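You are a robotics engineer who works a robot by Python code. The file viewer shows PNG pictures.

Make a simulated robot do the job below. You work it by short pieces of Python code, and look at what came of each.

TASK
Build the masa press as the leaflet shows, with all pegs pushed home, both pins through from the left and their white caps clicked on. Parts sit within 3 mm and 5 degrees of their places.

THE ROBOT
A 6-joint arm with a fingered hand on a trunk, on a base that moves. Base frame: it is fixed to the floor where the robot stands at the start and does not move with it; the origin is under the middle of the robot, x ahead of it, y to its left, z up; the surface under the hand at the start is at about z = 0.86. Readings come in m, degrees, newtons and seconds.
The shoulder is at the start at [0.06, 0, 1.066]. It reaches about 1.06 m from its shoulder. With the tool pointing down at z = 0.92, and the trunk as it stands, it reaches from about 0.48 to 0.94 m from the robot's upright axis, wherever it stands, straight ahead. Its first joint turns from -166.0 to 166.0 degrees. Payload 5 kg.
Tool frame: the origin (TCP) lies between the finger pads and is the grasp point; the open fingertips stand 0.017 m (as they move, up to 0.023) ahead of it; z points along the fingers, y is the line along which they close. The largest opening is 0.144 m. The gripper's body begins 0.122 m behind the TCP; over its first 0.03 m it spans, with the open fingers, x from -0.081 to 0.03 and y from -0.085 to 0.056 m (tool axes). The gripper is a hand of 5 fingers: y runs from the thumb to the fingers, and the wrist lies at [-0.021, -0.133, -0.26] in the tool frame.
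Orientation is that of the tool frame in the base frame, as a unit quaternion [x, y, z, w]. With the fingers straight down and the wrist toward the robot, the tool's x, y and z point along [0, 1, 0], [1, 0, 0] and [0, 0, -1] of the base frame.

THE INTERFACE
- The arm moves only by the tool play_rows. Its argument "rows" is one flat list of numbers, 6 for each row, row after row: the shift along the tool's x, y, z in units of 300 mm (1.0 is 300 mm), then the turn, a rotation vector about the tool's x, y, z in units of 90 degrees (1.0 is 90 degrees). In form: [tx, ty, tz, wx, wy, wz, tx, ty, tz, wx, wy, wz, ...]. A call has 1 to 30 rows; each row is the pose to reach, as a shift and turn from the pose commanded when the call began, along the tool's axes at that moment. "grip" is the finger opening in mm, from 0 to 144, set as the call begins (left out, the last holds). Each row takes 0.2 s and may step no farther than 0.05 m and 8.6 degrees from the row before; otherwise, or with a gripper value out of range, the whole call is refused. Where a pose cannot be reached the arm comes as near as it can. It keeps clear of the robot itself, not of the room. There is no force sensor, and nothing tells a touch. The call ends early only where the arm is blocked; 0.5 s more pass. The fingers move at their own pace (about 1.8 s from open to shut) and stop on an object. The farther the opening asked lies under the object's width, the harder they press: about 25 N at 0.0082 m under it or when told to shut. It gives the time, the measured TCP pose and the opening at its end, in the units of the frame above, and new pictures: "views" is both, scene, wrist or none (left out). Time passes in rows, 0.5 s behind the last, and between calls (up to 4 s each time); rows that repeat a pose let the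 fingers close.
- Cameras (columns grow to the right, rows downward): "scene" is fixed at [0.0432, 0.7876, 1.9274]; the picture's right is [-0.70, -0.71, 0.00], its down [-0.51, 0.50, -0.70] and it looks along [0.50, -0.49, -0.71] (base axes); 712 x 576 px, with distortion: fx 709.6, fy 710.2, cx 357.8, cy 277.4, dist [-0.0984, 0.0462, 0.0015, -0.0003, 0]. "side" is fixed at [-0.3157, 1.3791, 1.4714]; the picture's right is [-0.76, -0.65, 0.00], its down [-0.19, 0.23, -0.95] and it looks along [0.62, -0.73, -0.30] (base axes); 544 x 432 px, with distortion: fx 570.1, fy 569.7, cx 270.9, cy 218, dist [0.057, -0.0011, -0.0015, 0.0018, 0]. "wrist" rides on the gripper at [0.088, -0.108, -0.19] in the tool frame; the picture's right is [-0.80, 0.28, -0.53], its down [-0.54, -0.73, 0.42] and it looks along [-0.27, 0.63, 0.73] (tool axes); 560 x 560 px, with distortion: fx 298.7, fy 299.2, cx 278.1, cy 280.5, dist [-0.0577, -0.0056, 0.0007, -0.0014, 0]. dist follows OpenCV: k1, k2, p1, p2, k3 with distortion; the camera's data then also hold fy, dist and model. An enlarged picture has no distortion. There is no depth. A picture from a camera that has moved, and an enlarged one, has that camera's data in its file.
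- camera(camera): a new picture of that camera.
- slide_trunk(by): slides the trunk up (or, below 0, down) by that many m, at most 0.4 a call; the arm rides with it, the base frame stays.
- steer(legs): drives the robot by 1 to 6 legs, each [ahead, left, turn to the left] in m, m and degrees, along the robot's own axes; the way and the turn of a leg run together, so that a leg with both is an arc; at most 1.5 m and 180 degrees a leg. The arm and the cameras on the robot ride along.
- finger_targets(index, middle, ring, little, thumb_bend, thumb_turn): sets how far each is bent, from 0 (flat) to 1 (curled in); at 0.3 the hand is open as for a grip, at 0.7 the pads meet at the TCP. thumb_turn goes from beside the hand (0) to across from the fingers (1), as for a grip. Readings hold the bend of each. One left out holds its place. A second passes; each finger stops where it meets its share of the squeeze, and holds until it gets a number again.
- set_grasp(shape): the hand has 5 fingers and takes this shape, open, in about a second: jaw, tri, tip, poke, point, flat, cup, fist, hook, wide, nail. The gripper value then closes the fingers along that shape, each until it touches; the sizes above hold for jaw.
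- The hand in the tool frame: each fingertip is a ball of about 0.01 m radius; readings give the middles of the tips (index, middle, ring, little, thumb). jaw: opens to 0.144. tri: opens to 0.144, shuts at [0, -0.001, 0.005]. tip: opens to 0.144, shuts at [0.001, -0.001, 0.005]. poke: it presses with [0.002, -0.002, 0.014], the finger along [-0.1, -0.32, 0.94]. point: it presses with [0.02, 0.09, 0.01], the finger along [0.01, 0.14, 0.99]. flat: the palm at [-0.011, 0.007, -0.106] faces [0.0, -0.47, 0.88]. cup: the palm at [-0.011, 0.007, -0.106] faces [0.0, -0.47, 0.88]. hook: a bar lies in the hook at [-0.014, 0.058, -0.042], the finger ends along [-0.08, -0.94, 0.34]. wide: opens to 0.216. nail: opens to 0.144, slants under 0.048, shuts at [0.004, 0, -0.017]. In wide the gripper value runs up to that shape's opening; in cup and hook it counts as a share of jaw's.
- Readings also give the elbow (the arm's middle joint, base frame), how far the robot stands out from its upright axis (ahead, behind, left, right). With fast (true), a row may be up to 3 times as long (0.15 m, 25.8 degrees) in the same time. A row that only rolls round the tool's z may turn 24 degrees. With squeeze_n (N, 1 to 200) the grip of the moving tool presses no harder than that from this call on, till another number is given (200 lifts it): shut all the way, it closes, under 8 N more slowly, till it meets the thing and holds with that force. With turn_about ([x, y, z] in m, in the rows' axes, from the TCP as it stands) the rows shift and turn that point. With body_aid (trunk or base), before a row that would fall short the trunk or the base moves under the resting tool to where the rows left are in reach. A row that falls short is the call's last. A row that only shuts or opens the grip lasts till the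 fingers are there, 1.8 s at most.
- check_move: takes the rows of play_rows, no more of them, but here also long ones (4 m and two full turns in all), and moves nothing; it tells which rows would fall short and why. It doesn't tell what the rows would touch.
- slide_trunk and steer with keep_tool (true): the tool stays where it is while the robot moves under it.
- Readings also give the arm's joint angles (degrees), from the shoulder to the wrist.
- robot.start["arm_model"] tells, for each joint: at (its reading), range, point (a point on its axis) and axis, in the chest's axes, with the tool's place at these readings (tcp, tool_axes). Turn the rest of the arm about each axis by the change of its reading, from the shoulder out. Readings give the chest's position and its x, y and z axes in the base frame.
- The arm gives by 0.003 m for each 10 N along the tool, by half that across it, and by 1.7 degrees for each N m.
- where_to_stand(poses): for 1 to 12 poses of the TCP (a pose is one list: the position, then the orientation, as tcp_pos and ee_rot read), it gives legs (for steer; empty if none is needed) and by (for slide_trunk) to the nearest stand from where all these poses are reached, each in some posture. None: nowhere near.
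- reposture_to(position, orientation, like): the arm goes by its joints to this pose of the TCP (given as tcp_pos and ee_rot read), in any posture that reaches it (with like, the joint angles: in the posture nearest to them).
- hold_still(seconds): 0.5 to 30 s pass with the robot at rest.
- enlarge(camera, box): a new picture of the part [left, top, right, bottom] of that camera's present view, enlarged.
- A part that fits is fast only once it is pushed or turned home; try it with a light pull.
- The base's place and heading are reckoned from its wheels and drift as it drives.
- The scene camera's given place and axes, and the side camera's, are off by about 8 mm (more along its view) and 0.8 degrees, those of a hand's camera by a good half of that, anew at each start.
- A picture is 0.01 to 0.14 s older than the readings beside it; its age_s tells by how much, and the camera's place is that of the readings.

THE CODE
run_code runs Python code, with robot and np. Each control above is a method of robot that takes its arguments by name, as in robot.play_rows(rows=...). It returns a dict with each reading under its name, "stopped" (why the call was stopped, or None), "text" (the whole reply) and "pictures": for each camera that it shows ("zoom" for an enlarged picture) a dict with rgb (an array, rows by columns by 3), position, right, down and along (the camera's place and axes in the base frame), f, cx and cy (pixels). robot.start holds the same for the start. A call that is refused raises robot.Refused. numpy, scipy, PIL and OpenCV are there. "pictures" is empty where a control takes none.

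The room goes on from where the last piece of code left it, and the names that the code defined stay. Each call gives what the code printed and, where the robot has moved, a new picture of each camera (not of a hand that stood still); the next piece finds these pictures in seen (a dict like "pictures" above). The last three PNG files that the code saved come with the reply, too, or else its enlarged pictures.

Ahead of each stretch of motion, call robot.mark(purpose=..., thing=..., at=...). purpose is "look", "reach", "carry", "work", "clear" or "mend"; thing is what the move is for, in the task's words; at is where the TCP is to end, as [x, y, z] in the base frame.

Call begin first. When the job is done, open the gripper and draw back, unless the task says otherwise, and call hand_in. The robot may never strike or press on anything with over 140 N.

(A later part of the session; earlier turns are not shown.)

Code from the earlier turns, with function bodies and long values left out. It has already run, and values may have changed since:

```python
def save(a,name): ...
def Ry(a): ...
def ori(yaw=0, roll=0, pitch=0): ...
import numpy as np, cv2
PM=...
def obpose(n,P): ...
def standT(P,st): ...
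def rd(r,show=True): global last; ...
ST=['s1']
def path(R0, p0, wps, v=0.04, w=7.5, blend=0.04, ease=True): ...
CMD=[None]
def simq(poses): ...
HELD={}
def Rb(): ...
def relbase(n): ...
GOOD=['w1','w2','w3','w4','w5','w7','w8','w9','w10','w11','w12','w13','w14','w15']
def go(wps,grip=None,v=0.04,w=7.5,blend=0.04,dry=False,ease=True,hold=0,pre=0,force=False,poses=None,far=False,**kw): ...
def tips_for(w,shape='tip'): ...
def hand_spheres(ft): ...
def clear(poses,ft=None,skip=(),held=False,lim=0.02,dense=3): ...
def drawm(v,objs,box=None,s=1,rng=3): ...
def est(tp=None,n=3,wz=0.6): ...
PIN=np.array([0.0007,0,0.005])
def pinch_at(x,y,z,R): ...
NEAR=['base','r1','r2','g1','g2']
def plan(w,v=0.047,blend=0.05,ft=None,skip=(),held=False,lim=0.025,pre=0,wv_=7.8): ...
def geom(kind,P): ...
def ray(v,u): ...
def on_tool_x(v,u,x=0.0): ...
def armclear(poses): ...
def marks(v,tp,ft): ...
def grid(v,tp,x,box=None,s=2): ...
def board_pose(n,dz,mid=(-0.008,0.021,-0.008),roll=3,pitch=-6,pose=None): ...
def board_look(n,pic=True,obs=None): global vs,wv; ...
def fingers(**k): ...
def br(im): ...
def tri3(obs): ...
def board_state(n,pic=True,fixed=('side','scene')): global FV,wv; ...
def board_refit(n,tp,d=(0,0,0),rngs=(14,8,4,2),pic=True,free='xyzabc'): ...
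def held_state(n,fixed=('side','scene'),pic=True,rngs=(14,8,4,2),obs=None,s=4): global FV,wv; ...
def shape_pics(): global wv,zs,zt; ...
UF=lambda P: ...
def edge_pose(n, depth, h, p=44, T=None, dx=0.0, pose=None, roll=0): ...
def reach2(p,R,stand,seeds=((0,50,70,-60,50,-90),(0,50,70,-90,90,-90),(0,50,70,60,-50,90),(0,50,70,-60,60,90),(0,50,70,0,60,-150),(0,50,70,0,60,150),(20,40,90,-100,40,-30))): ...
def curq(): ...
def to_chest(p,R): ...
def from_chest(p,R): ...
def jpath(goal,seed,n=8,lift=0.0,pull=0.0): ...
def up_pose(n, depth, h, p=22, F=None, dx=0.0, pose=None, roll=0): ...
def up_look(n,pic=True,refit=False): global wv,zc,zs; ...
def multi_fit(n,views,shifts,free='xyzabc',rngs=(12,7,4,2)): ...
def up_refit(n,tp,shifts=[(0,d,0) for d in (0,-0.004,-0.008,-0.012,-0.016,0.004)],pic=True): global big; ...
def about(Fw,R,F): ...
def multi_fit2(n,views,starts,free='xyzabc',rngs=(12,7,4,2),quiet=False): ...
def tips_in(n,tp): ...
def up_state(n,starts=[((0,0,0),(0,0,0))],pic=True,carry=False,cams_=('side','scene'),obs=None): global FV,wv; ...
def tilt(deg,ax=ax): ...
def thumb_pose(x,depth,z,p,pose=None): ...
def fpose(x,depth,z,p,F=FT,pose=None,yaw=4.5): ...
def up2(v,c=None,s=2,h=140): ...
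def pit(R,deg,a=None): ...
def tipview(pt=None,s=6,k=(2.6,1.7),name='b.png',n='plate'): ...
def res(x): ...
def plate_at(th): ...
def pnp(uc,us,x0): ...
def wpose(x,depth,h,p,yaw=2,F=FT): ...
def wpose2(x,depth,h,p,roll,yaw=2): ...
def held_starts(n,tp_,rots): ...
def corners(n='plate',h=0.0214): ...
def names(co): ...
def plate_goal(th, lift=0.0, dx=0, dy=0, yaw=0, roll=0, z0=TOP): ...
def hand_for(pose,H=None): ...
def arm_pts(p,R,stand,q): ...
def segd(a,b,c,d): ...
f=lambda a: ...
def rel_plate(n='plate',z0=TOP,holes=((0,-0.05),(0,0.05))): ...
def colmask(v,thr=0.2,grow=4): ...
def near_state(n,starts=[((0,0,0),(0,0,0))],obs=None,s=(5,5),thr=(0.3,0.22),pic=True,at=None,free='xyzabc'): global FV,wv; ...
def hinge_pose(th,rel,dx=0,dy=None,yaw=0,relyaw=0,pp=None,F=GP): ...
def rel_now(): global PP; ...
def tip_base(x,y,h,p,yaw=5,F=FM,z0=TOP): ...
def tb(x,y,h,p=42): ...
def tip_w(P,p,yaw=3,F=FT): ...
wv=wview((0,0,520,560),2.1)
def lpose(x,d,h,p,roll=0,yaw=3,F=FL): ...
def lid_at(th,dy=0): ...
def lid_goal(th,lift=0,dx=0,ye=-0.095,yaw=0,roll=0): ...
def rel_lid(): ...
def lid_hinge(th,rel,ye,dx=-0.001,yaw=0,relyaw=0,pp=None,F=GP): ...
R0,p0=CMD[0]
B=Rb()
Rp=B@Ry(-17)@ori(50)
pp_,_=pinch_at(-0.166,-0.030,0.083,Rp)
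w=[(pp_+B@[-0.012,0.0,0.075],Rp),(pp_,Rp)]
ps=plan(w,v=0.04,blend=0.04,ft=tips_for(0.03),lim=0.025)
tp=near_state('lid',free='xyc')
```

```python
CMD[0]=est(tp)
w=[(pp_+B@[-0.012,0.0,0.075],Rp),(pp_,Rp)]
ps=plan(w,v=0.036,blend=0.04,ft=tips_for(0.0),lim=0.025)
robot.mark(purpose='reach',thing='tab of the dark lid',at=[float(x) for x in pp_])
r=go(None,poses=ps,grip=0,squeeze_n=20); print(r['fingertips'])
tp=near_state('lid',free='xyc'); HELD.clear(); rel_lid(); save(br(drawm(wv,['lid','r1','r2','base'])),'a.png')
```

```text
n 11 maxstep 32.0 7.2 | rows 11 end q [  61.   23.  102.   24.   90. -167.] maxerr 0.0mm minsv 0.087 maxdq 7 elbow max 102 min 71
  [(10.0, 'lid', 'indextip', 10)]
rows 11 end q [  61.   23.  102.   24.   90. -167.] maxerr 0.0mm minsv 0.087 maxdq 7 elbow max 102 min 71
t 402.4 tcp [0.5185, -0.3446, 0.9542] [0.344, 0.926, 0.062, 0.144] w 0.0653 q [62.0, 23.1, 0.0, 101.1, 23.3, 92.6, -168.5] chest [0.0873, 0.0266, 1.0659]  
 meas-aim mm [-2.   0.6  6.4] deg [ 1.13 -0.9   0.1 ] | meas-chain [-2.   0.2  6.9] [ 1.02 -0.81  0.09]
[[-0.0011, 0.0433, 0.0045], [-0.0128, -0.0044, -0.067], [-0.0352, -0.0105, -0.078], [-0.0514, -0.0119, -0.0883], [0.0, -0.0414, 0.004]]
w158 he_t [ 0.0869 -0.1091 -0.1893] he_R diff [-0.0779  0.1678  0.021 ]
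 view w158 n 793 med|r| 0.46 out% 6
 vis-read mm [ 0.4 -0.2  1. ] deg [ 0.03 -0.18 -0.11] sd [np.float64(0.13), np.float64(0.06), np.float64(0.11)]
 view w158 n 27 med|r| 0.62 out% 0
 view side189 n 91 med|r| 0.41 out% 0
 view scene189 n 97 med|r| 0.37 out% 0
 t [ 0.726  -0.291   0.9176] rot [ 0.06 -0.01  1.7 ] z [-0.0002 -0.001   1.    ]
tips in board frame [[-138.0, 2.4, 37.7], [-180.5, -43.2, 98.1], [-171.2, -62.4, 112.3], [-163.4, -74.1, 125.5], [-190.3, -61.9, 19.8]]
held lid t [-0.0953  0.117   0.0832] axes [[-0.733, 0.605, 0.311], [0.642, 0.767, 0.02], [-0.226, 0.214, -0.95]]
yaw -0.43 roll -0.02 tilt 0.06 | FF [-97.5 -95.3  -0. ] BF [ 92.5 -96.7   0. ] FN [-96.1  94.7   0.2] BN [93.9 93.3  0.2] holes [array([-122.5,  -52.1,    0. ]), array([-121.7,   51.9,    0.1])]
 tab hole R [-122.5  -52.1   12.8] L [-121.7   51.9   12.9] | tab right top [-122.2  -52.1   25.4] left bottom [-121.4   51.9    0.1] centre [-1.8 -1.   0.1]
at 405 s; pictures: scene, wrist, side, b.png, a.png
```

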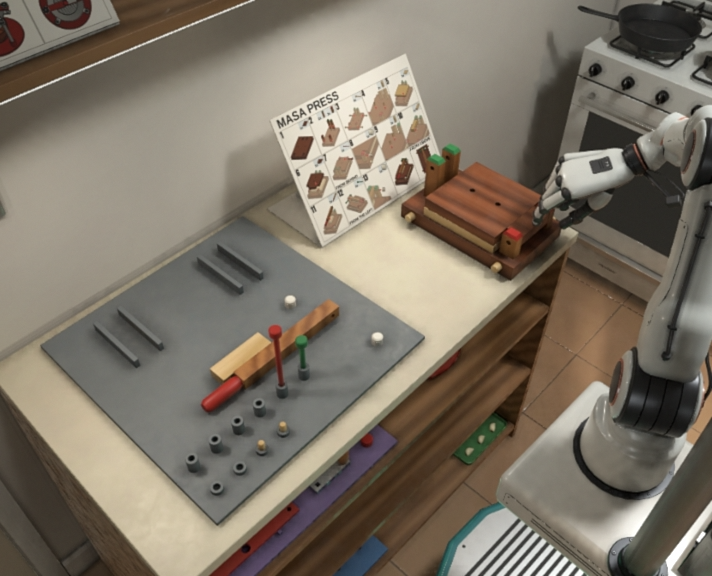

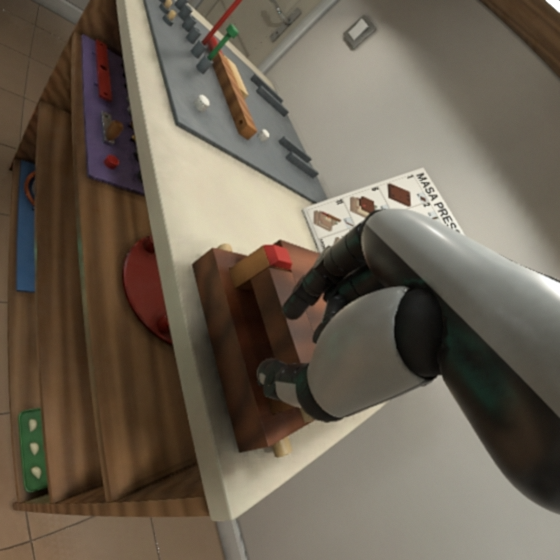

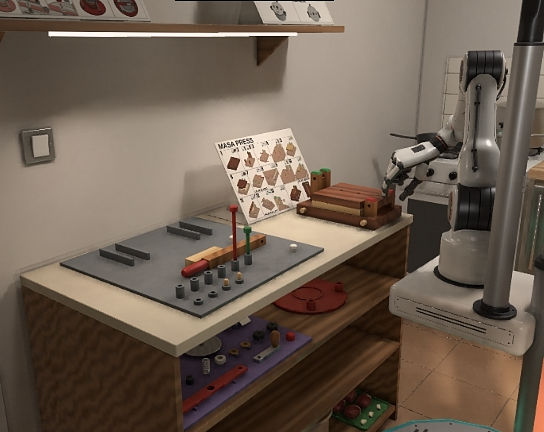

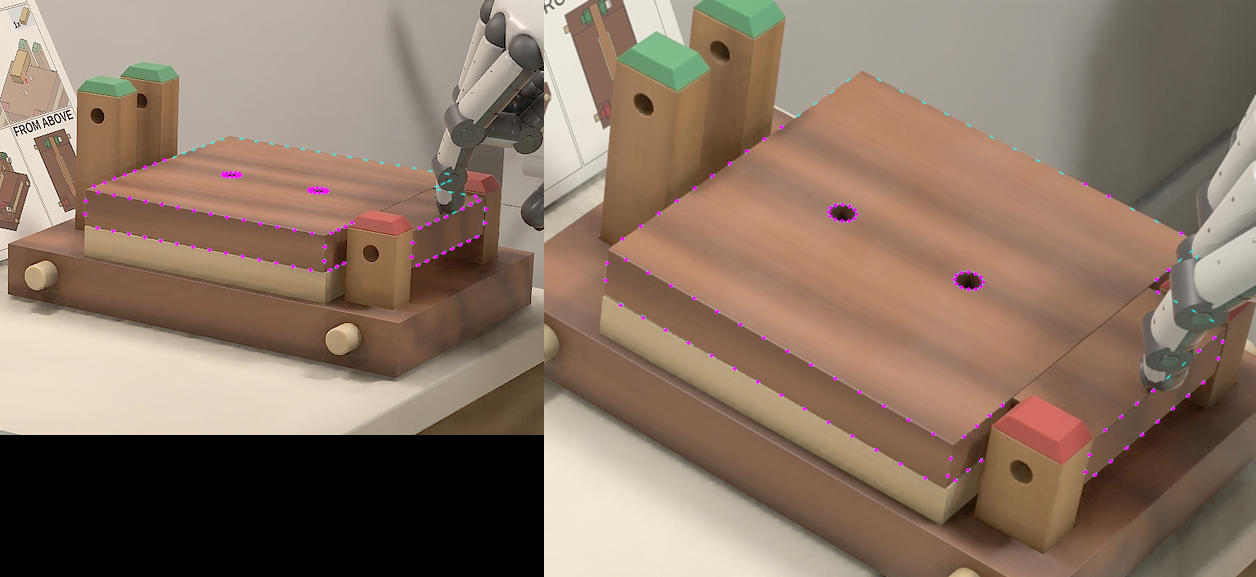

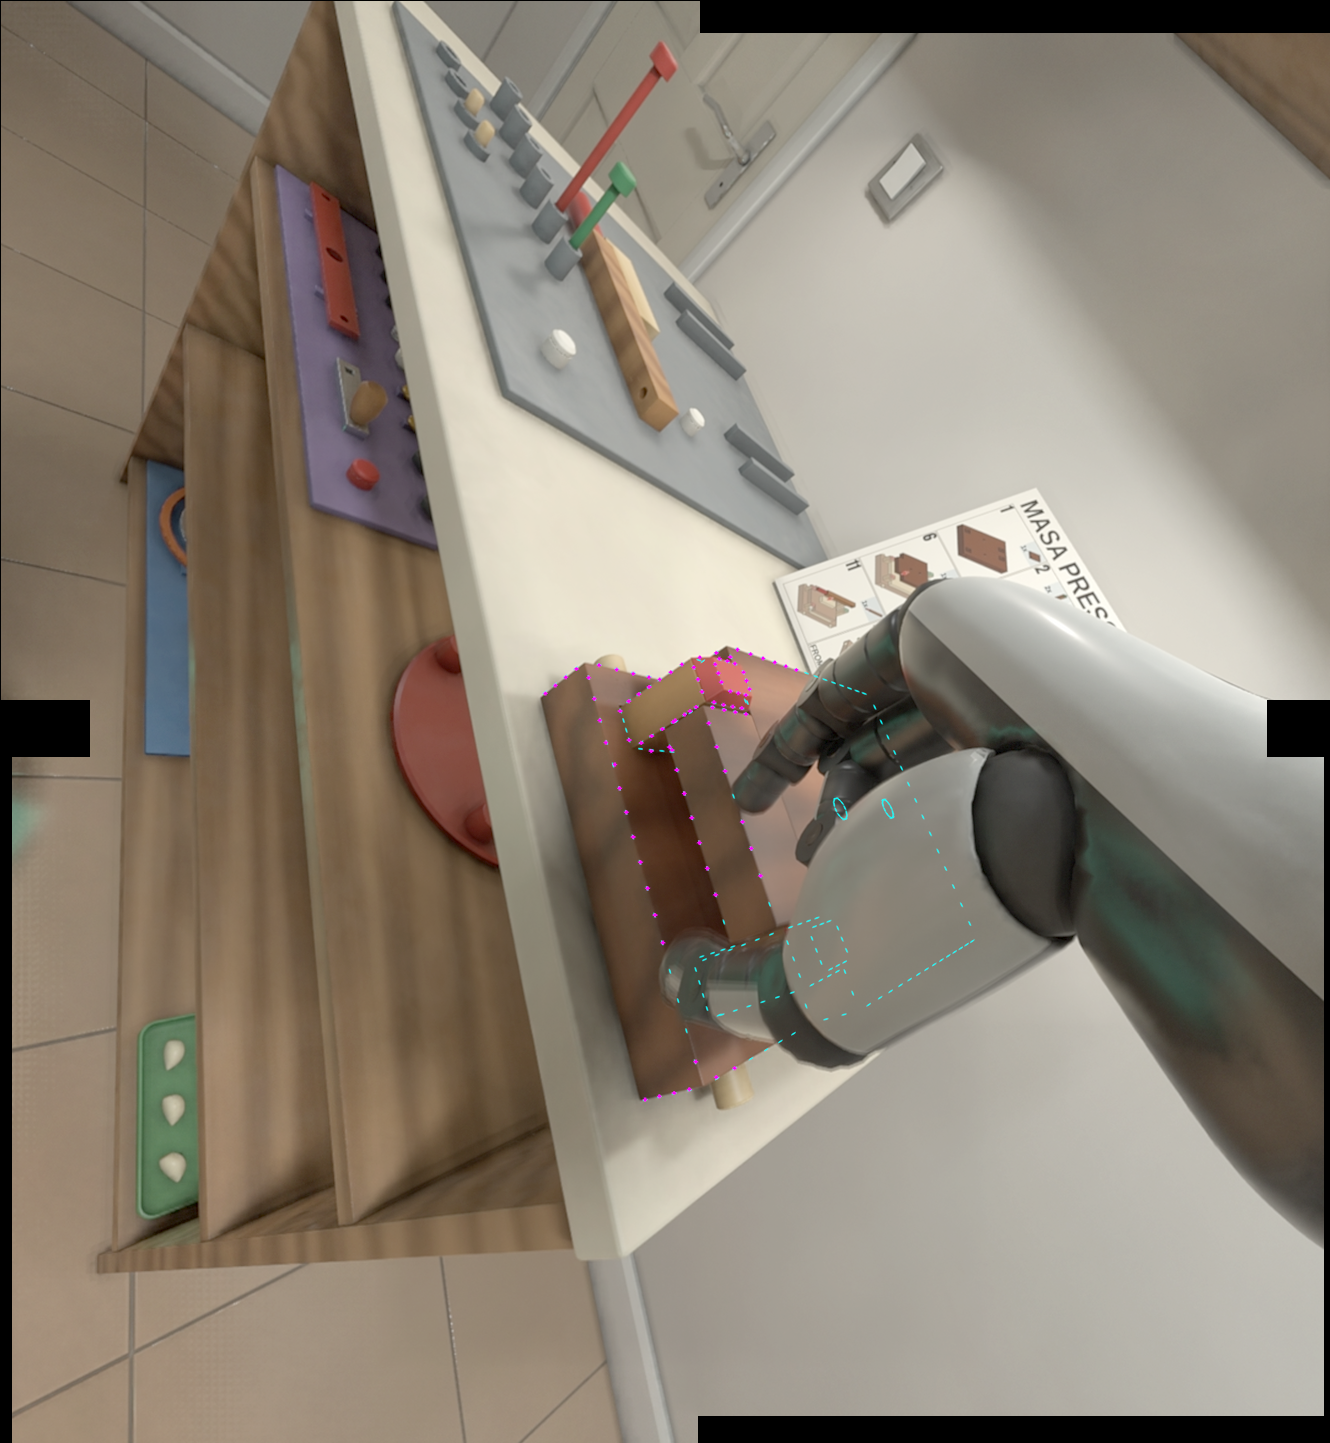

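```python
R0,p0=CMD[0]
robot.mark(purpose='mend',thing='tab of the dark lid',at=[float(x) for x in pp_])
up=p0+B@[-0.002,0,0.013]
r=go(None,poses=[(p0+B@[-0.001,0,0.009],R0)]+[(up,R0)]*5,grip=0,squeeze_n=25); print(r['fingertips'])
```

```text
rows 6 end q [  61.   22.  101.   23.   92. -167.] maxerr 0.0mm minsv 0.120 maxdq 2 elbow max 101 min 101
t 407.9 tcp [0.5194, -0.3437, 0.9607] [0.344, 0.927, 0.052, 0.138] w 0.0233 q [61.5, 21.7, 0.0, 101.3, 22.5, 92.0, -167.0] chest [0.0878, 0.0269, 1.065]  
 meas-aim mm [ 0.9  1.6 -0.1] deg [0.25 0.1  0.01] | meas-chain [0.9 1.  0.4] [0.12 0.18 0.  ]
[[-0.0004, 0.0359, 0.0059], [-0.0114, -0.0057, -0.0673], [-0.0357, -0.0102, -0.08], [-0.0518, -0.0116, -0.0882], [-0.0001, -0.0084, 0.0046]]
at 408 s; pictures: scene, wrist, side
```

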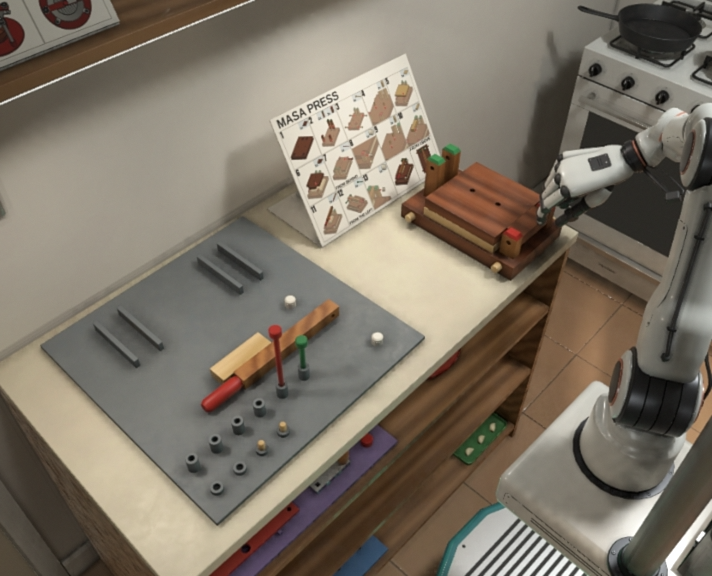

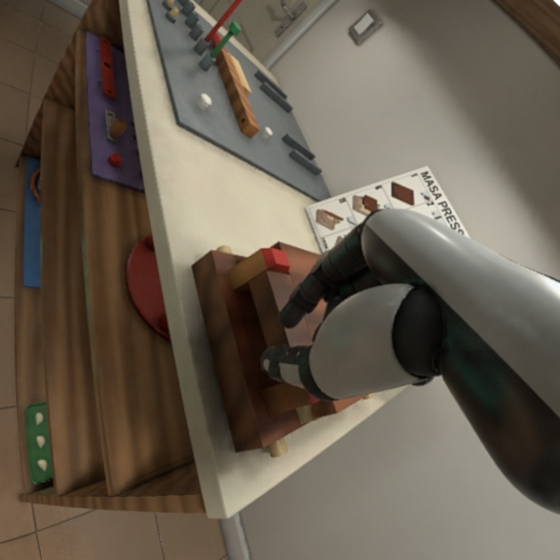

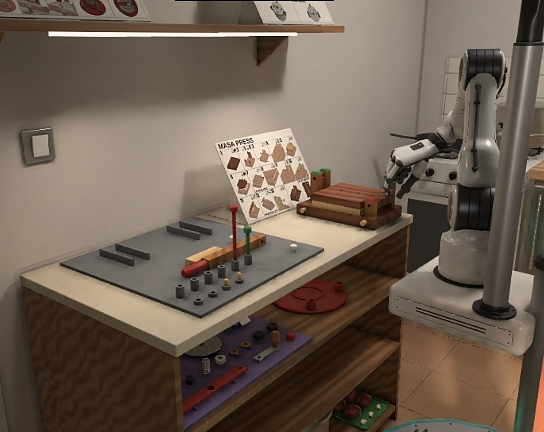

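```python
r=rd(robot.hold_still(seconds=0.5)); print(r['fingertips']); print(r['text'])
tp=near_state('lid',free='xyc'); HELD.clear(); rel_lid()
```

```text
t 409.5 tcp [0.5194, -0.3437, 0.9607] [0.344, 0.927, 0.052, 0.138] w 0.0 q [61.6, 21.7, 0.0, 101.3, 22.5, 92.1, -167.0] chest [0.0878, 0.0269, 1.065]  
[[0.0018, 0.0109, 0.0071], [-0.0114, -0.0057, -0.0673], [-0.0357, -0.0102, -0.08], [-0.0518, -0.0116, -0.0882], [-0.0001, -0.0084, 0.0046]]
clock: 409.5
tcp_pos: [0.5194, -0.3437, 0.9607]
ee_rot: [0.344, 0.927, 0.052, 0.138]
width: 0.0
shape: tip
bend: [0.67, 0.93, 0.95, 0.96, 0.7, 1.0]
fingertips: [[0.0018, 0.0109, 0.0071], [-0.0114, -0.0057, -0.0673], [-0.0357, -0.0102, -0.08], [-0.0518, -0.0116, -0.0882], [-0.0001, -0.0084, 0.0046]]
joint angles: [61.6, 21.7, 0.0, 101.3, 22.5, 92.1, -167.0]
elbow: [0.2177, -0.1244, 1.3808]
trunk travel left (down, up): [-0.475, 0.115]
robot x, y, heading: [0.089, 0.0268, -3.3]
stands out: [0.512, 0.319, 0.319, 0.535]
chest position: [0.0878, 0.0269, 1.065]
chest axes: [[0.9983, -0.0575, -0.0005], [0.0575, 0.9983, 0.0008], [0.0004, -0.0009, 1.0]]
w159 he_t [ 0.0877 -0.1097 -0.1903] he_R diff [ 0.0402  0.1352 -0.0634]
 view w159 n 801 med|r| 0.45 out% 4
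 vis-read mm [-0.8 -0.7  0.4] deg [-0.05 -0.14 -0.1 ] sd [np.float64(0.12), np.float64(0.06), np.float64(0.11)]
 view w159 n 23 med|r| 0.14 out% 4
 view side191 n 95 med|r| 0.42 out% 0
 view scene191 n 100 med|r| 0.36 out% 0
 t [ 0.726  -0.2909  0.9176] rot [ 0.06 -0.01  1.69] z [-0.0002 -0.001   1.    ]
tips in board frame [[-159.4, -20.3, 33.3], [-181.6, -41.8, 104.2], [-170.1, -60.8, 120.9], [-161.5, -72.2, 132.1], [-170.5, -36.4, 32.5]]
held lid t [-0.0952  0.1174  0.0857] axes [[-0.736, 0.61, 0.293], [0.639, 0.769, 0.004], [-0.223, 0.19, -0.956]]
yaw -0.44 roll -0.02 tilt 0.06 | FF [-97.5 -95.2  -0. ] BF [ 92.5 -96.7   0. ] FN [-96.   94.8   0.2] BN [93.9 93.3  0.2] holes [array([-122.5,  -52. ,    0. ]), array([-121.7,   52. ,    0.1])]
 tab hole R [-122.5  -52.    12.8] L [-121.7   52.    12.9] | tab right top [-122.2  -52.    25.4] left bottom [-121.4   52.     0.1] centre [-1.8 -0.9  0.1]
at 409 s; pictures: scene, wrist, side, b.png
```

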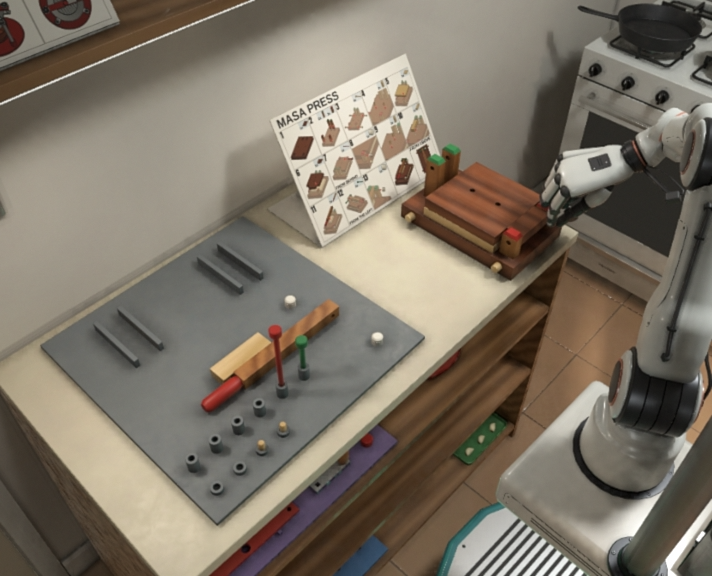

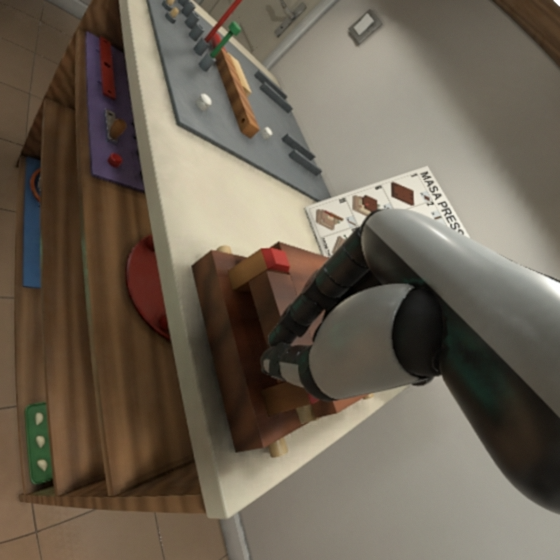

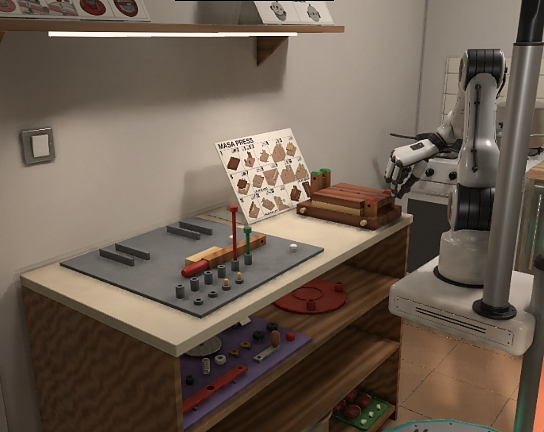

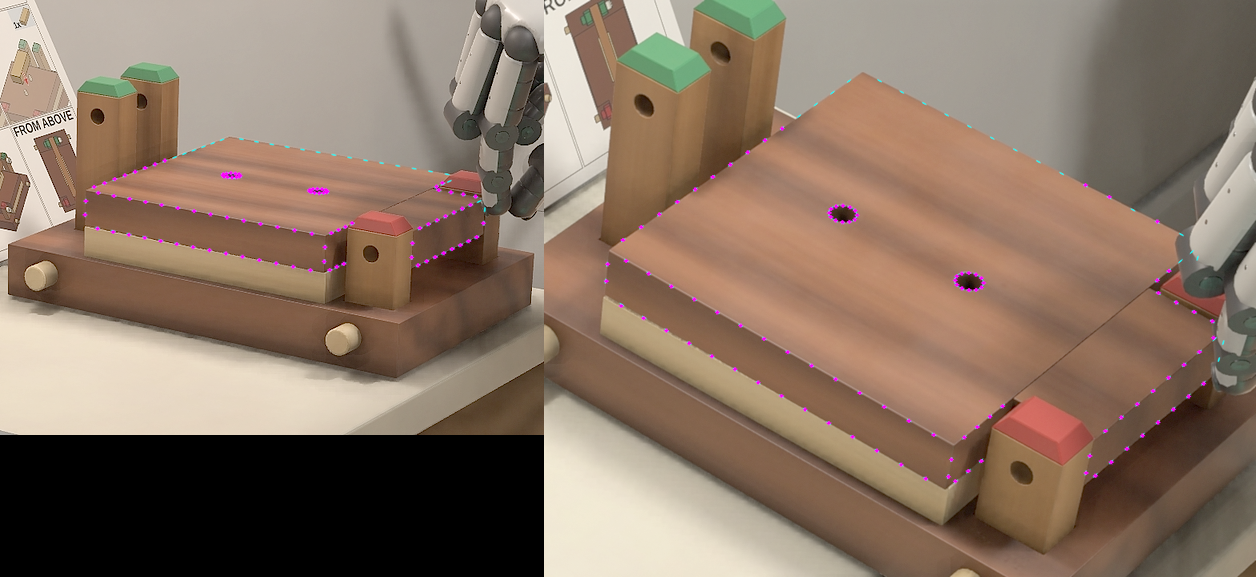

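```python
CMD[0]=est(tp); R0,p0=CMD[0]
print(geom('lid',PM) if len(str(geom('lid',PM)))<900 else '')
w=[(p0+B@[0.004,-0.002,-0.014],R0),(p0+B@[0.0115,-0.002,-0.014],R0)]
ps=plan(w,v=0.006,blend=0.004,lim=0.012)
robot.mark(purpose='work',thing='dark lid: line up its tab with the red posts',at=[float(x) for x in ps[-1][0]])
r=go(None,poses=ps); print(r['fingertips'][0])
tp=near_state('lid',free='xyc'); HELD.clear(); rel_lid()
```

```text
est-vis mm [-1.3 -0.5  5.2] deg [ 0.72 -0.81  0.08]
<G object at 0x7f3a456117f0>
n 6 maxstep 5.0 0.0 | rows 6 end q [  61.   24.  100.   24.   92. -167.] maxerr 0.0mm minsv 0.120 maxdq 1 elbow max 101 min 100
  [(2.5, 'lid', 'indextip', 5)]
rows 6 end q [  61.   24.  100.   24.   92. -167.] maxerr 0.0mm minsv 0.120 maxdq 1 elbow max 101 min 100
t 411.0 tcp [0.5299, -0.3462, 0.946] [0.344, 0.927, 0.052, 0.138] w 0.0 q [60.5, 23.8, 0.0, 100.5, 23.8, 90.2, -166.6] chest [0.0879, 0.0269, 1.065]  
 meas-aim mm [ 1.1  0.7 -6.4] deg [-0.68  0.95  0.02] | meas-chain [-0.1  0.5 -0.4] [0.11 0.16 0.  ]
[0.0036, 0.0079, 0.0056]
w160 he_t [ 0.0873 -0.1082 -0.189 ] he_R diff [-0.0393  0.1367 -0.0005]
 view w160 n 786 med|r| 0.43 out% 5
 vis-read mm [ 0.4 -0.1  0.9] deg [-0.03 -0.08 -0.06] sd [np.float64(0.12), np.float64(0.05), np.float64(0.1)]
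 view w160 n 22 med|r| 0.18 out% 0
 view side192 n 92 med|r| 0.45 out% 0
 view scene192 n 95 med|r| 0.4 out% 0
 t [ 0.726  -0.2909  0.9176] rot [ 0.06 -0.01  1.68] z [-0.0002 -0.001   1.    ]
tips in board frame [[-151.3, -23.2, 19.5], [-172.3, -41.4, 105.6], [-160.9, -59.9, 119.7], [-151.2, -71.2, 129.2], [-158.0, -36.2, 18.7]]
held lid t [-0.0888  0.1142  0.0685] axes [[-0.737, 0.61, 0.292], [0.638, 0.77, 0.005], [-0.222, 0.19, -0.956]]
yaw -0.45 roll -0.02 tilt 0.06 | FF [-97.5 -95.2  -0. ] BF [ 92.5 -96.7   0. ] FN [-96.1  94.8   0.2] BN [93.9 93.3  0.2] holes [array([-122.5,  -52. ,    0. ]), array([-121.7,   52. ,    0.1])]
 tab hole R [-122.5  -52.    12.8] L [-121.7   52.    12.9] | tab right top [-122.2  -52.    25.4] left bottom [-121.4   52.     0.1] centre [-1.8 -0.9  0.1]
at 411 s; pictures: scene, wrist, side, b.png
```

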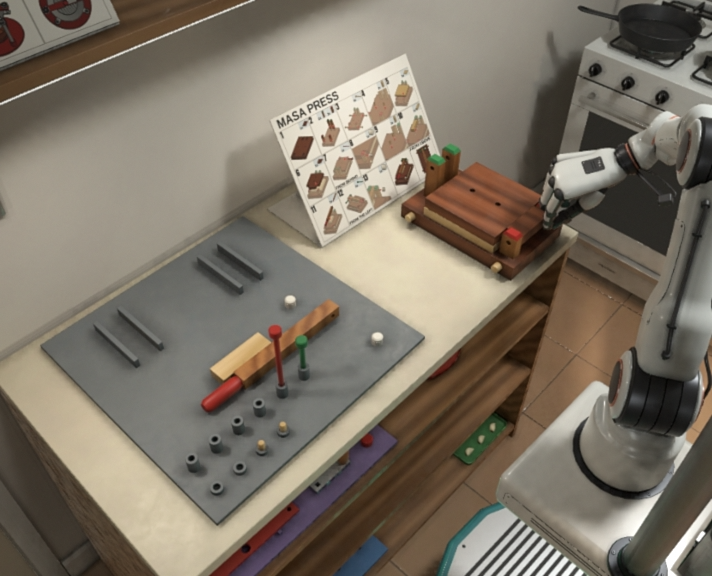

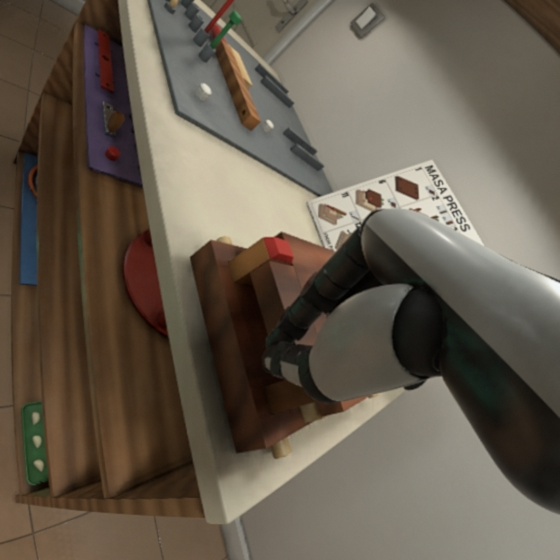

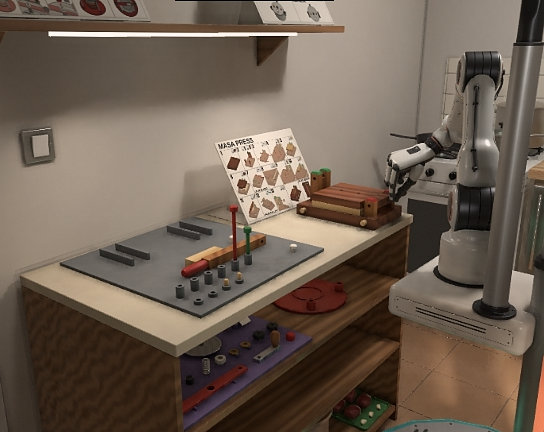

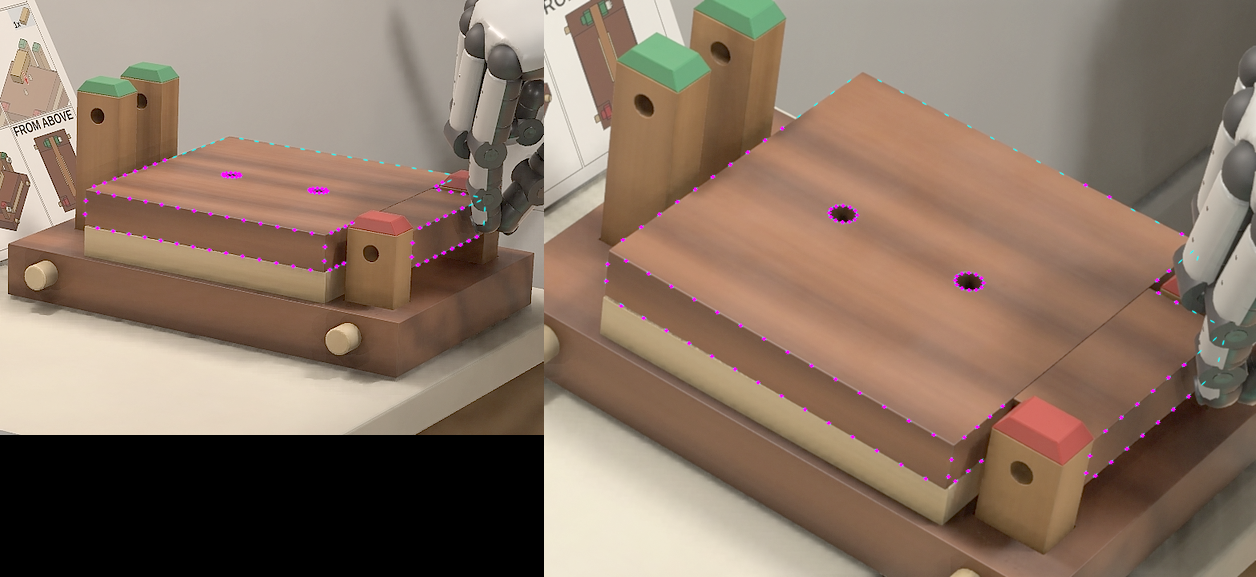

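```python
GOOD.remove('w158'); CMD[0]=est(tp)
def nudge(dx,n=2):
    global tp
    R0,p0=CMD[0]; ps=[(p0+B@[dx*(i+1)/n,0,0],R0) for i in range(n)]
    robot.mark(purpose='work',thing='dark lid: line up its tab with the red posts',at=[float(x) for x in ps[-1][0]])
    r=go(None,poses=ps); print(r['fingertips'][0],r['fingertips'][4])
    tp=near_state('lid',free='xyc'); HELD.clear(); rel_lid()
nudge(0.0045)
```

```text
est-vis mm [-0.1 -0.1 -0.1] deg [-0.02 -0.02  0.01]
rows 2 end q [  60.   24.  100.   24.   90. -166.] maxerr 0.0mm minsv 0.119 maxdq 0 elbow max 100 min 100
t 411.7 tcp [0.5331, -0.3463, 0.9467] [0.344, 0.927, 0.052, 0.138] w 0.0 q [60.1, 24.1, 0.0, 100.1, 24.0, 90.0, -166.2] chest [0.0878, 0.0269, 1.065]  
 meas-aim mm [-1.6  0.  -0.1] deg [0.05 0.1  0.05] | meas-chain [-1.4  0.3  0.3] [0.1  0.15 0.  ]
[0.0036, 0.0079, 0.0056] [0.0004, -0.0064, 0.0043]
w161 he_t [ 0.0864 -0.1072 -0.1891] he_R diff [ 0.0131  0.1159 -0.0913]
 view w161 n 780 med|r| 0.44 out% 4
 vis-read mm [ 1.1 -0.4  0.1] deg [-0.05 -0.1  -0.09] sd [np.float64(0.11), np.float64(0.05), np.float64(0.1)]
 view w161 n 25 med|r| 0.16 out% 0
 view side193 n 91 med|r| 0.44 out% 0
 view scene193 n 92 med|r| 0.37 out% 0
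 t [ 0.726  -0.2909  0.9176] rot [ 0.06 -0.01  1.68] z [-0.0002 -0.001   1.    ]
tips in board frame [[-147.4, -23.6, 19.4], [-168.6, -42.8, 106.8], [-156.6, -59.1, 119.5], [-147.4, -71.5, 129.1], [-154.1, -36.6, 18.6]]
held lid t [-0.0856  0.1122  0.0673] axes [[-0.737, 0.61, 0.292], [0.639, 0.769, 0.004], [-0.222, 0.19, -0.956]]
yaw -0.45 roll -0.02 tilt 0.06 | FF [-97.5 -95.2  -0. ] BF [ 92.5 -96.7   0. ] FN [-96.   94.8   0.2] BN [94.  93.3  0.2] holes [array([-122.5,  -52. ,    0. ]), array([-121.7,   52. ,    0.1])]
 tab hole R [-122.5  -52.    12.8] L [-121.7   52.    12.9] | tab right top [-122.2  -52.    25.4] left bottom [-121.4   52.     0.1] centre [-1.8 -0.9  0.1]
at 412 s; pictures: scene, wrist, side, b.png
```

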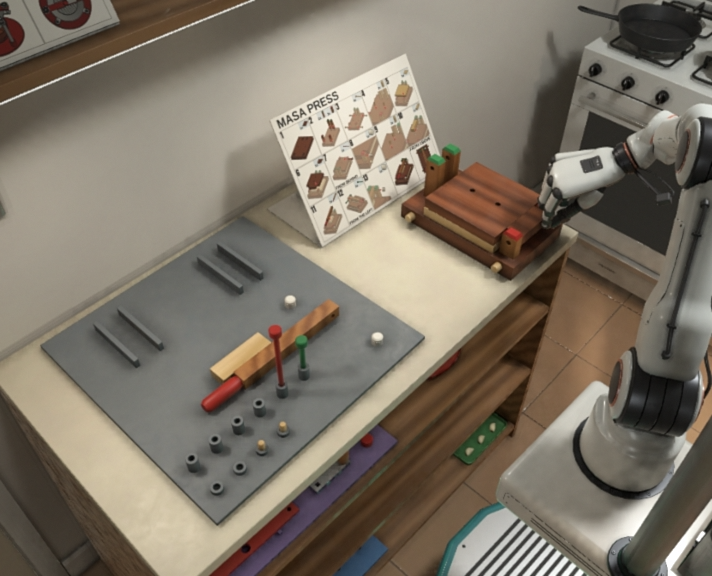

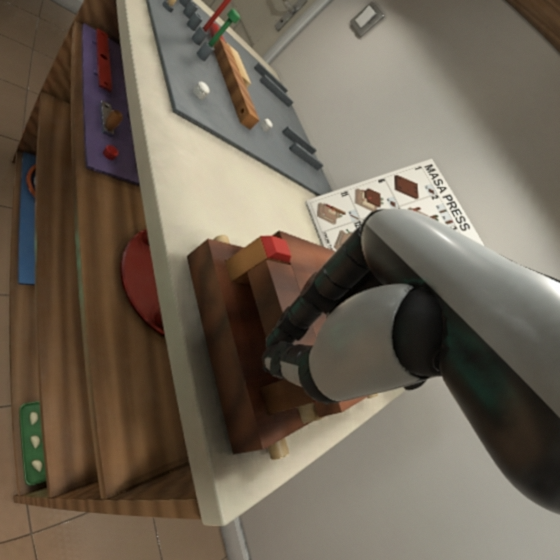

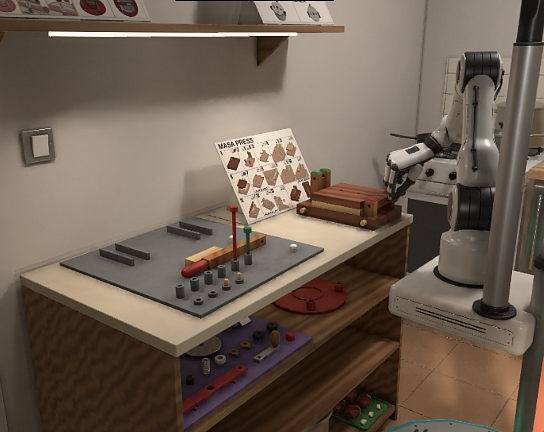

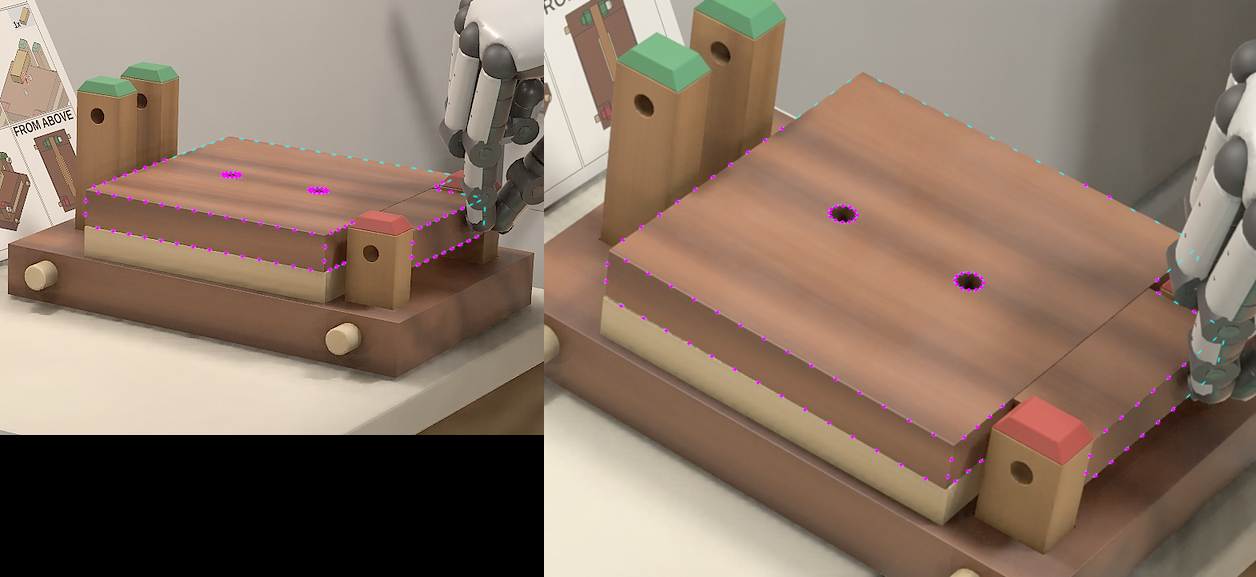

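```python
nudge(0.0032)
```

```text
rows 2 end q [  60.   24.  100.   24.   90. -166.] maxerr 0.0mm minsv 0.119 maxdq 0 elbow max 100 min 100
t 412.4 tcp [0.5366, -0.3454, 0.947] [0.344, 0.927, 0.052, 0.138] w 0.0 q [59.8, 24.2, 0.0, 99.7, 24.2, 89.8, -165.9] chest [0.0876, 0.0268, 1.065]  
 meas-aim mm [-1.3  1.   0.2] deg [0.05 0.1  0.05] | meas-chain [-1.1  1.2  0.5] [0.1  0.14 0.  ]
[0.0036, 0.0079, 0.0056] [0.0004, -0.0064, 0.0043]
w162 he_t [ 0.0858 -0.1096 -0.1906] he_R diff [ 0.0112  0.1119 -0.0698]
 view w162 n 780 med|r| 0.43 out% 5
 vis-read mm [ 0.6 -1.3  0.4] deg [-0.07 -0.09 -0.09] sd [np.float64(0.11), np.float64(0.05), np.float64(0.1)]
 view w162 n 26 med|r| 0.15 out% 0
 view side194 n 91 med|r| 0.47 out% 0
 view scene194 n 92 med|r| 0.32 out% 0
 t [ 0.7288 -0.2906  0.9176] rot [ 0.06 -0.01  1.96] z [-0.0002 -0.001   1.    ]
tips in board frame [[-147.3, -23.0, 20.0], [-168.7, -42.2, 107.5], [-156.7, -58.5, 120.2], [-147.6, -70.9, 129.7], [-154.2, -36.0, 19.3]]
held lid t [-0.0853  0.1122  0.0678] axes [[-0.734, 0.614, 0.292], [0.642, 0.767, 0.002], [-0.222, 0.189, -0.956]]
yaw -0.17 roll -0.02 tilt 0.06 | FF [-94.3 -95.4  -0. ] BF [ 95.7 -96.    0. ] FN [-93.7  94.6   0.2] BN [96.3 94.   0.2] holes [array([-119.4,  -52.3,    0. ]), array([-119.1,   51.7,    0.1])]
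 tab hole R [-119.4  -52.4   12.8] L [-119.1   51.6   12.9] | tab right top [-119.1  -52.4   25.4] left bottom [-118.8   51.7    0.1] centre [ 1.  -0.7  0.1]
at 412 s; pictures: scene, wrist, side, b.png
```

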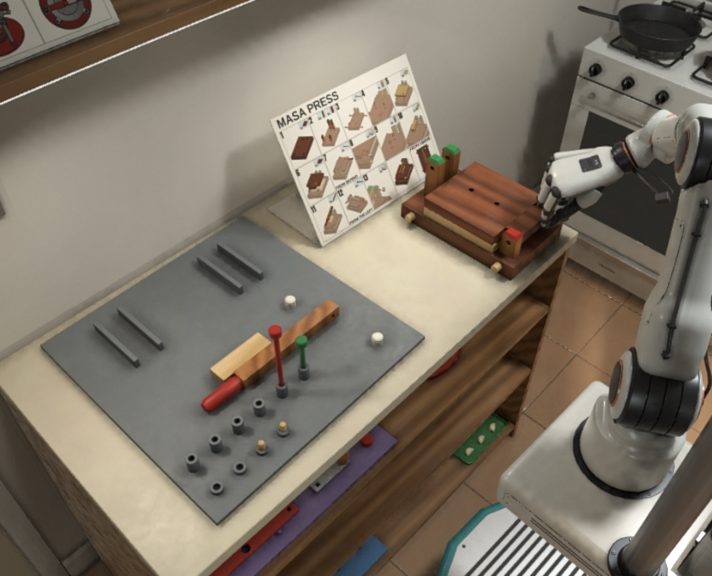

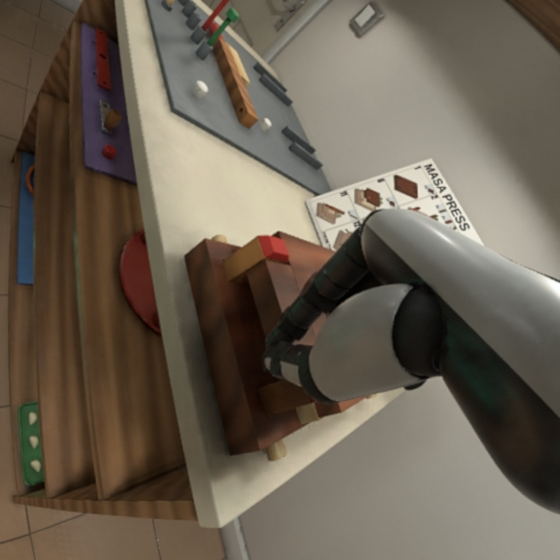

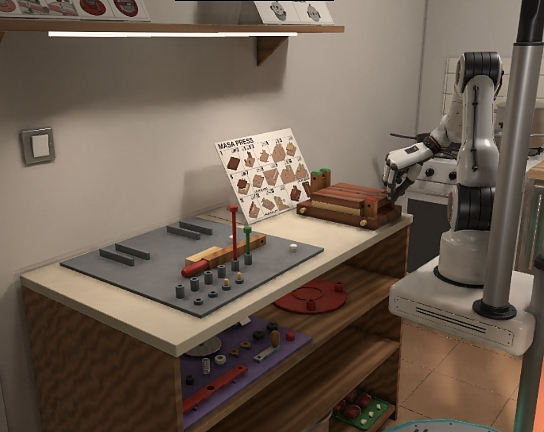

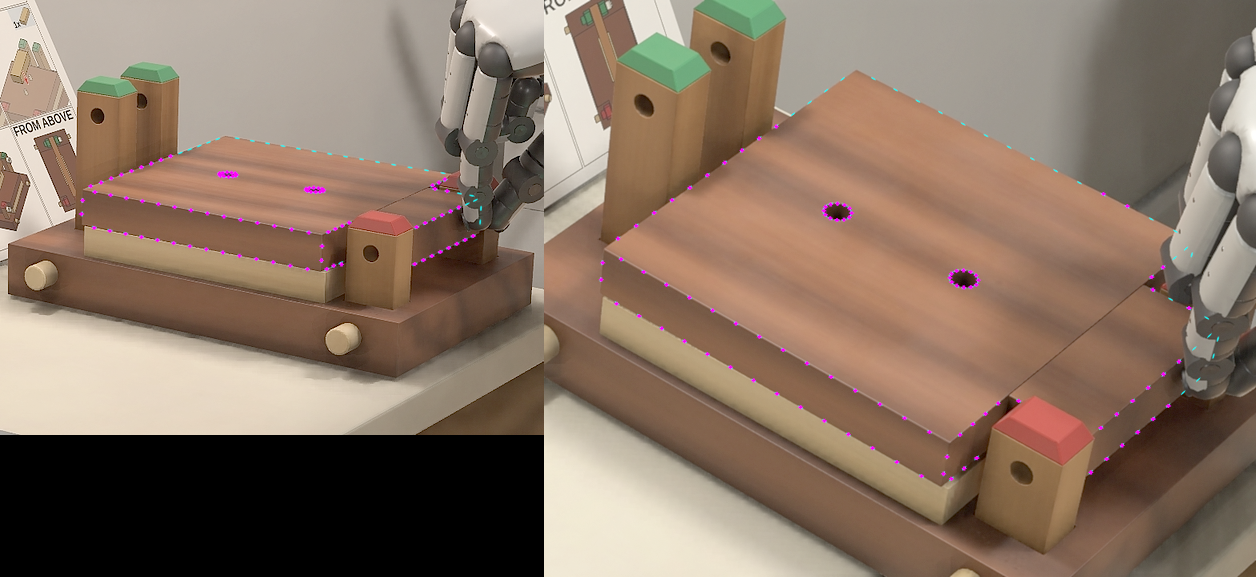

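```python
print({k:round(v,4) for k,v in PM.items() if '.' not in k})
for n in ['rpin','gpin','rs','gs','cap1','cap2','r1','r2','g1','g2','peg1','peg2','peg3','peg4']: print(n,obpose(n,PM)[1],obpose(n,PM)[0][:,2].round(3), (relbase(n)[1]*1000).round(1))
print(NEAR); print(standT(PM,ST[0]))
```

```text
{'tz': np.float64(0.8547), 'mh': np.float64(0.0102), 'bL': np.float64(0.31), 'bW': np.float64(0.1999), 'bH': np.float64(0.0404), 'pkx': np.float64(0.037), 'pky': np.float64(0.0248), 'rx': np.float64(-0.1201), 'ry': np.float64(0.0652), 'gx': np.float64(0.1202), 'gy': np.float64(0.0282), 'dy': np.float64(0.0501), 'dr': np.float64(0.0063), 'sz': np.float64(0.0258), 'sr': np.float64(0.0056), 'plL': np.float64(0.1901), 'plW': np.float64(0.19), 'plH': np.float64(0.0214), 'ldL': np.float64(0.19), 'ldW': np.float64(0.1898), 'ldH': np.float64(0.0254), 'tbL': np.float64(0.0411), 'tbW': np.float64(0.1039), 'lh1': np.float64(0.0351), 'lh2': np.float64(-0.035), 'lpx': np.float64(-0.1203), 'lpz': np.float64(0.0128), 'kL': np.float64(0.1198), 'kW': np.float64(0.0397), 'kH': np.float64(0.0239), 'vL': np.float64(0.2502), 'vW': np.float64(0.0296), 'vH': np.float64(0.0279), 'vpx': np.float64(0.0195), 'vhL': 0.08, 'vhr': np.float64(0.0135), 'poX': np.float64(0.0355), 'poY': np.float64(0.0237), 'gH': np.float64(0.1328), 'rH': np.float64(0.0807), 'capH': np.float64(0.008), 'capI': np.float64(0.0055), 'h0': np.float64(0.0156), 'gh1': np.float64(0.1168), 'rh1': np.float64(0.0657), 'por': np.float64(0.0056), 'mL': np.float64(0.5397), 'mW': np.float64(0.5305), 'tL': 0.61, 'tW': np.float64(1.1405), 'tT': np.float64(0.03), 'pgL': np.float64(0.0901), 'pgHr': np.float64(0.0089), 'pgHh': np.float64(0.0161), 'pgr': np.float64(0.005), 'rpL': 0.18, 'gpL': 0.105, 'pnHr': np.float64(0.0108), 'pnHh': np.float64(0.0131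), 'pnr': np.float64(0.0048), 'dwL': 0.026, 'dwr': np.float64(0.006), 'cpr': np.float64(0.0109), 'cpH': np.float64(0.0196), 'ch': np.float64(0.0002), 'sockH': np.float64(0.0299), 'sockr': np.float64(0.0106), 'dsockH': np.float64(0.0097), 'dsockr': np.float64(0.0112), 'dch': np.float64(0.0012), 'cch': np.float64(0.0026), 'pgc': 0.001, 'pnc': 0.001, 'fW': np.float64(0.4207), 'fH': np.float64(0.3009), 'rpoX': np.float64(0.0357), 'rpoY': np.float64(0.0235), 'rcIx': np.float64(0.006), 'rcIy': np.float64(0.0031), 'rcH': np.float64(0.0078), 'rpkx': np.float64(0.0374), 'rpky': np.float64(0.0256), 'tipc': 0.0012}
rpin [0.6825 0.3451 1.046 ] [0. 0. 1.] [-21.6 636.3 191.2]
gpin [0.6854 0.29   0.9716] [ 0.002 -0.002  1.   ] [-20.8 581.1 116.9]
rs [0.6824 0.3452 0.8649] [0. 0. 1.] [-21.7 636.3  10.2]
gs [0.6852 0.2901 0.8649] [0. 0. 1.] [-20.9 581.2  10.2]
cap1 [0.6472 0.1342 0.8853] [0. 0. 1.] [-64.8 426.8  30.6]
cap2 [0.8392 0.1896 0.8855] [0. 0. 1.] [129.1 475.1  30.7]
r1 [ 0.6103 -0.3605  0.8647] [-0.004  0.014  1.   ] [-120.   -66.2   10. ]
r2 [ 0.6054 -0.2298  0.8647] [ 0.001 -0.002  1.   ] [-120.1   64.6   10. ]
g1 [ 0.8469 -0.2575  0.8647] [0. 0. 1.] [120.2  28.   10. ]
g2 [ 0.8489 -0.3135  0.8647] [0. 0. 1.] [120.2 -28.1  10. ]
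peg1 [ 0.8443 -0.1695  0.8795] [-0.037  0.999  0.   ] [121.  116.   24.8]
peg2 [ 0.6041 -0.1782  0.8794] [-0.037  0.999  0.   ] [-119.4  116.2   24.7]
peg3 [ 0.8522 -0.4015  0.8799] [ 0.037 -0.999  0.   ] [ 120.2 -116.1   25.2]
peg4 [ 0.6121 -0.4105  0.8799] [ 0.037 -0.999  0.   ] [-120.1 -116.2   25.2]
['base', 'r1', 'r2', 'g1', 'g2', 'plate']
(array([[ 0.9988, -0.0491,  0.001 ],
       [ 0.0491,  0.9988,  0.0008],
       [-0.001 , -0.0007,  1.    ]]), array([ 0.0244, -0.008 , -0.0049]))
at 412 s; pictures: none, as the robot has not moved
```

```python
R0,p0=CMD[0]; B=Rb(); top=obpose('rpin',PM)[1]; hc=top-[0,0,0.0065]
for yw in (-50,-30,-10,10):
    Rk=ori(yw,35); pk=hc-Rk@PIN
    w=[(p0+B@[-0.015,0,0.03],R0),(np.array([0.56,-0.25,1.10]),ori(35,10)),(np.array([0.63,0.1,1.13]),ori(yw*0.6+10,28)),(pk-Rk[:,2]*0.04,Rk),(pk,Rk)]
    ps=path(R0,p0,w,0.047,7.8,0.05); print(yw,simq(ps)[0])
    Ri=B@Ry(6)@ori(0,-55); pi_,_=pinch_at(-0.12,0.0763+0.174+0.01,0.0757,Ri); pe,_=pinch_at(-0.12,0.0763+0.0065,0.0757,Ri)
    ps2=path(Rk,pk,[(pk+[0,0,0.05],Rk),(np.array([0.64,0.15,1.10]),ori(yw*0.5,-10)),(pi_+[0,0,0.03],Ri),(pi_,Ri)],0.047,7.8,0.05); print('   ',simq(ps+ps2)[0])
    ps3=path(Ri,pi_,[(pe,Ri)],0.02); print('   ',simq(ps+ps2+ps3)[0])
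```

```text
-50 rows 20 end q [-47.   3. 117. -75.  57. 130.] maxerr 0.0mm minsv 0.052 maxdq 34 elbow max 130 min 94
    rows 37 end q [-26.   2. 140. -99.  65.  44.] maxerr 0.0mm minsv 0.052 maxdq 34 elbow max 140 min 94
    rows 48 end q [   6.   -1.  144. -120.   43.   54.] maxerr 0.0mm minsv 0.052 maxdq 34 elbow max 144 min 94
-30 rows 20 end q [-38.  -3. 123. -66.  31. 118.] maxerr 0.0mm minsv 0.044 maxdq 31 elbow max 129 min 94
    rows 36 end q [-26.   2. 140. -99.  65.  44.] maxerr 0.0mm minsv 0.044 maxdq 31 elbow max 140 min 94
    rows 47 end q [   6.   -1.  144. -120.   43.   54.] maxerr 0.0mm minsv 0.044 maxdq 31 elbow max 144 min 94
-10 rows 20 end q [-27.  -3. 123.  -2.  12.  45.] maxerr 0.0mm minsv 0.023 maxdq 18 elbow max 125 min 94
    rows 35 end q [-26.   2. 140. -99.  65.  44.] maxerr 0.0mm minsv 0.023 maxdq 18 elbow max 140 min 94
    rows 46 end q [   6.   -1.  144. -120.   43.   54.] maxerr 0.0mm minsv 0.023 maxdq 18 elbow max 144 min 94
10 rows 20 end q [-18.   2. 117.  49.  31. -32.] maxerr 0.0mm minsv 0.056 maxdq 11 elbow max 117 min 94
    rows 35 end q [-26.   2. 140. -99.  65.  44.] maxerr 0.0mm minsv 0.056 maxdq 15 elbow max 140 min 94
    rows 46 end q [   6.   -1.  144. -120.   43.   54.] maxerr 0.0mm minsv 0.056 maxdq 15 elbow max 144 min 94
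at 412 s; pictures: none, as the robot has not moved
```

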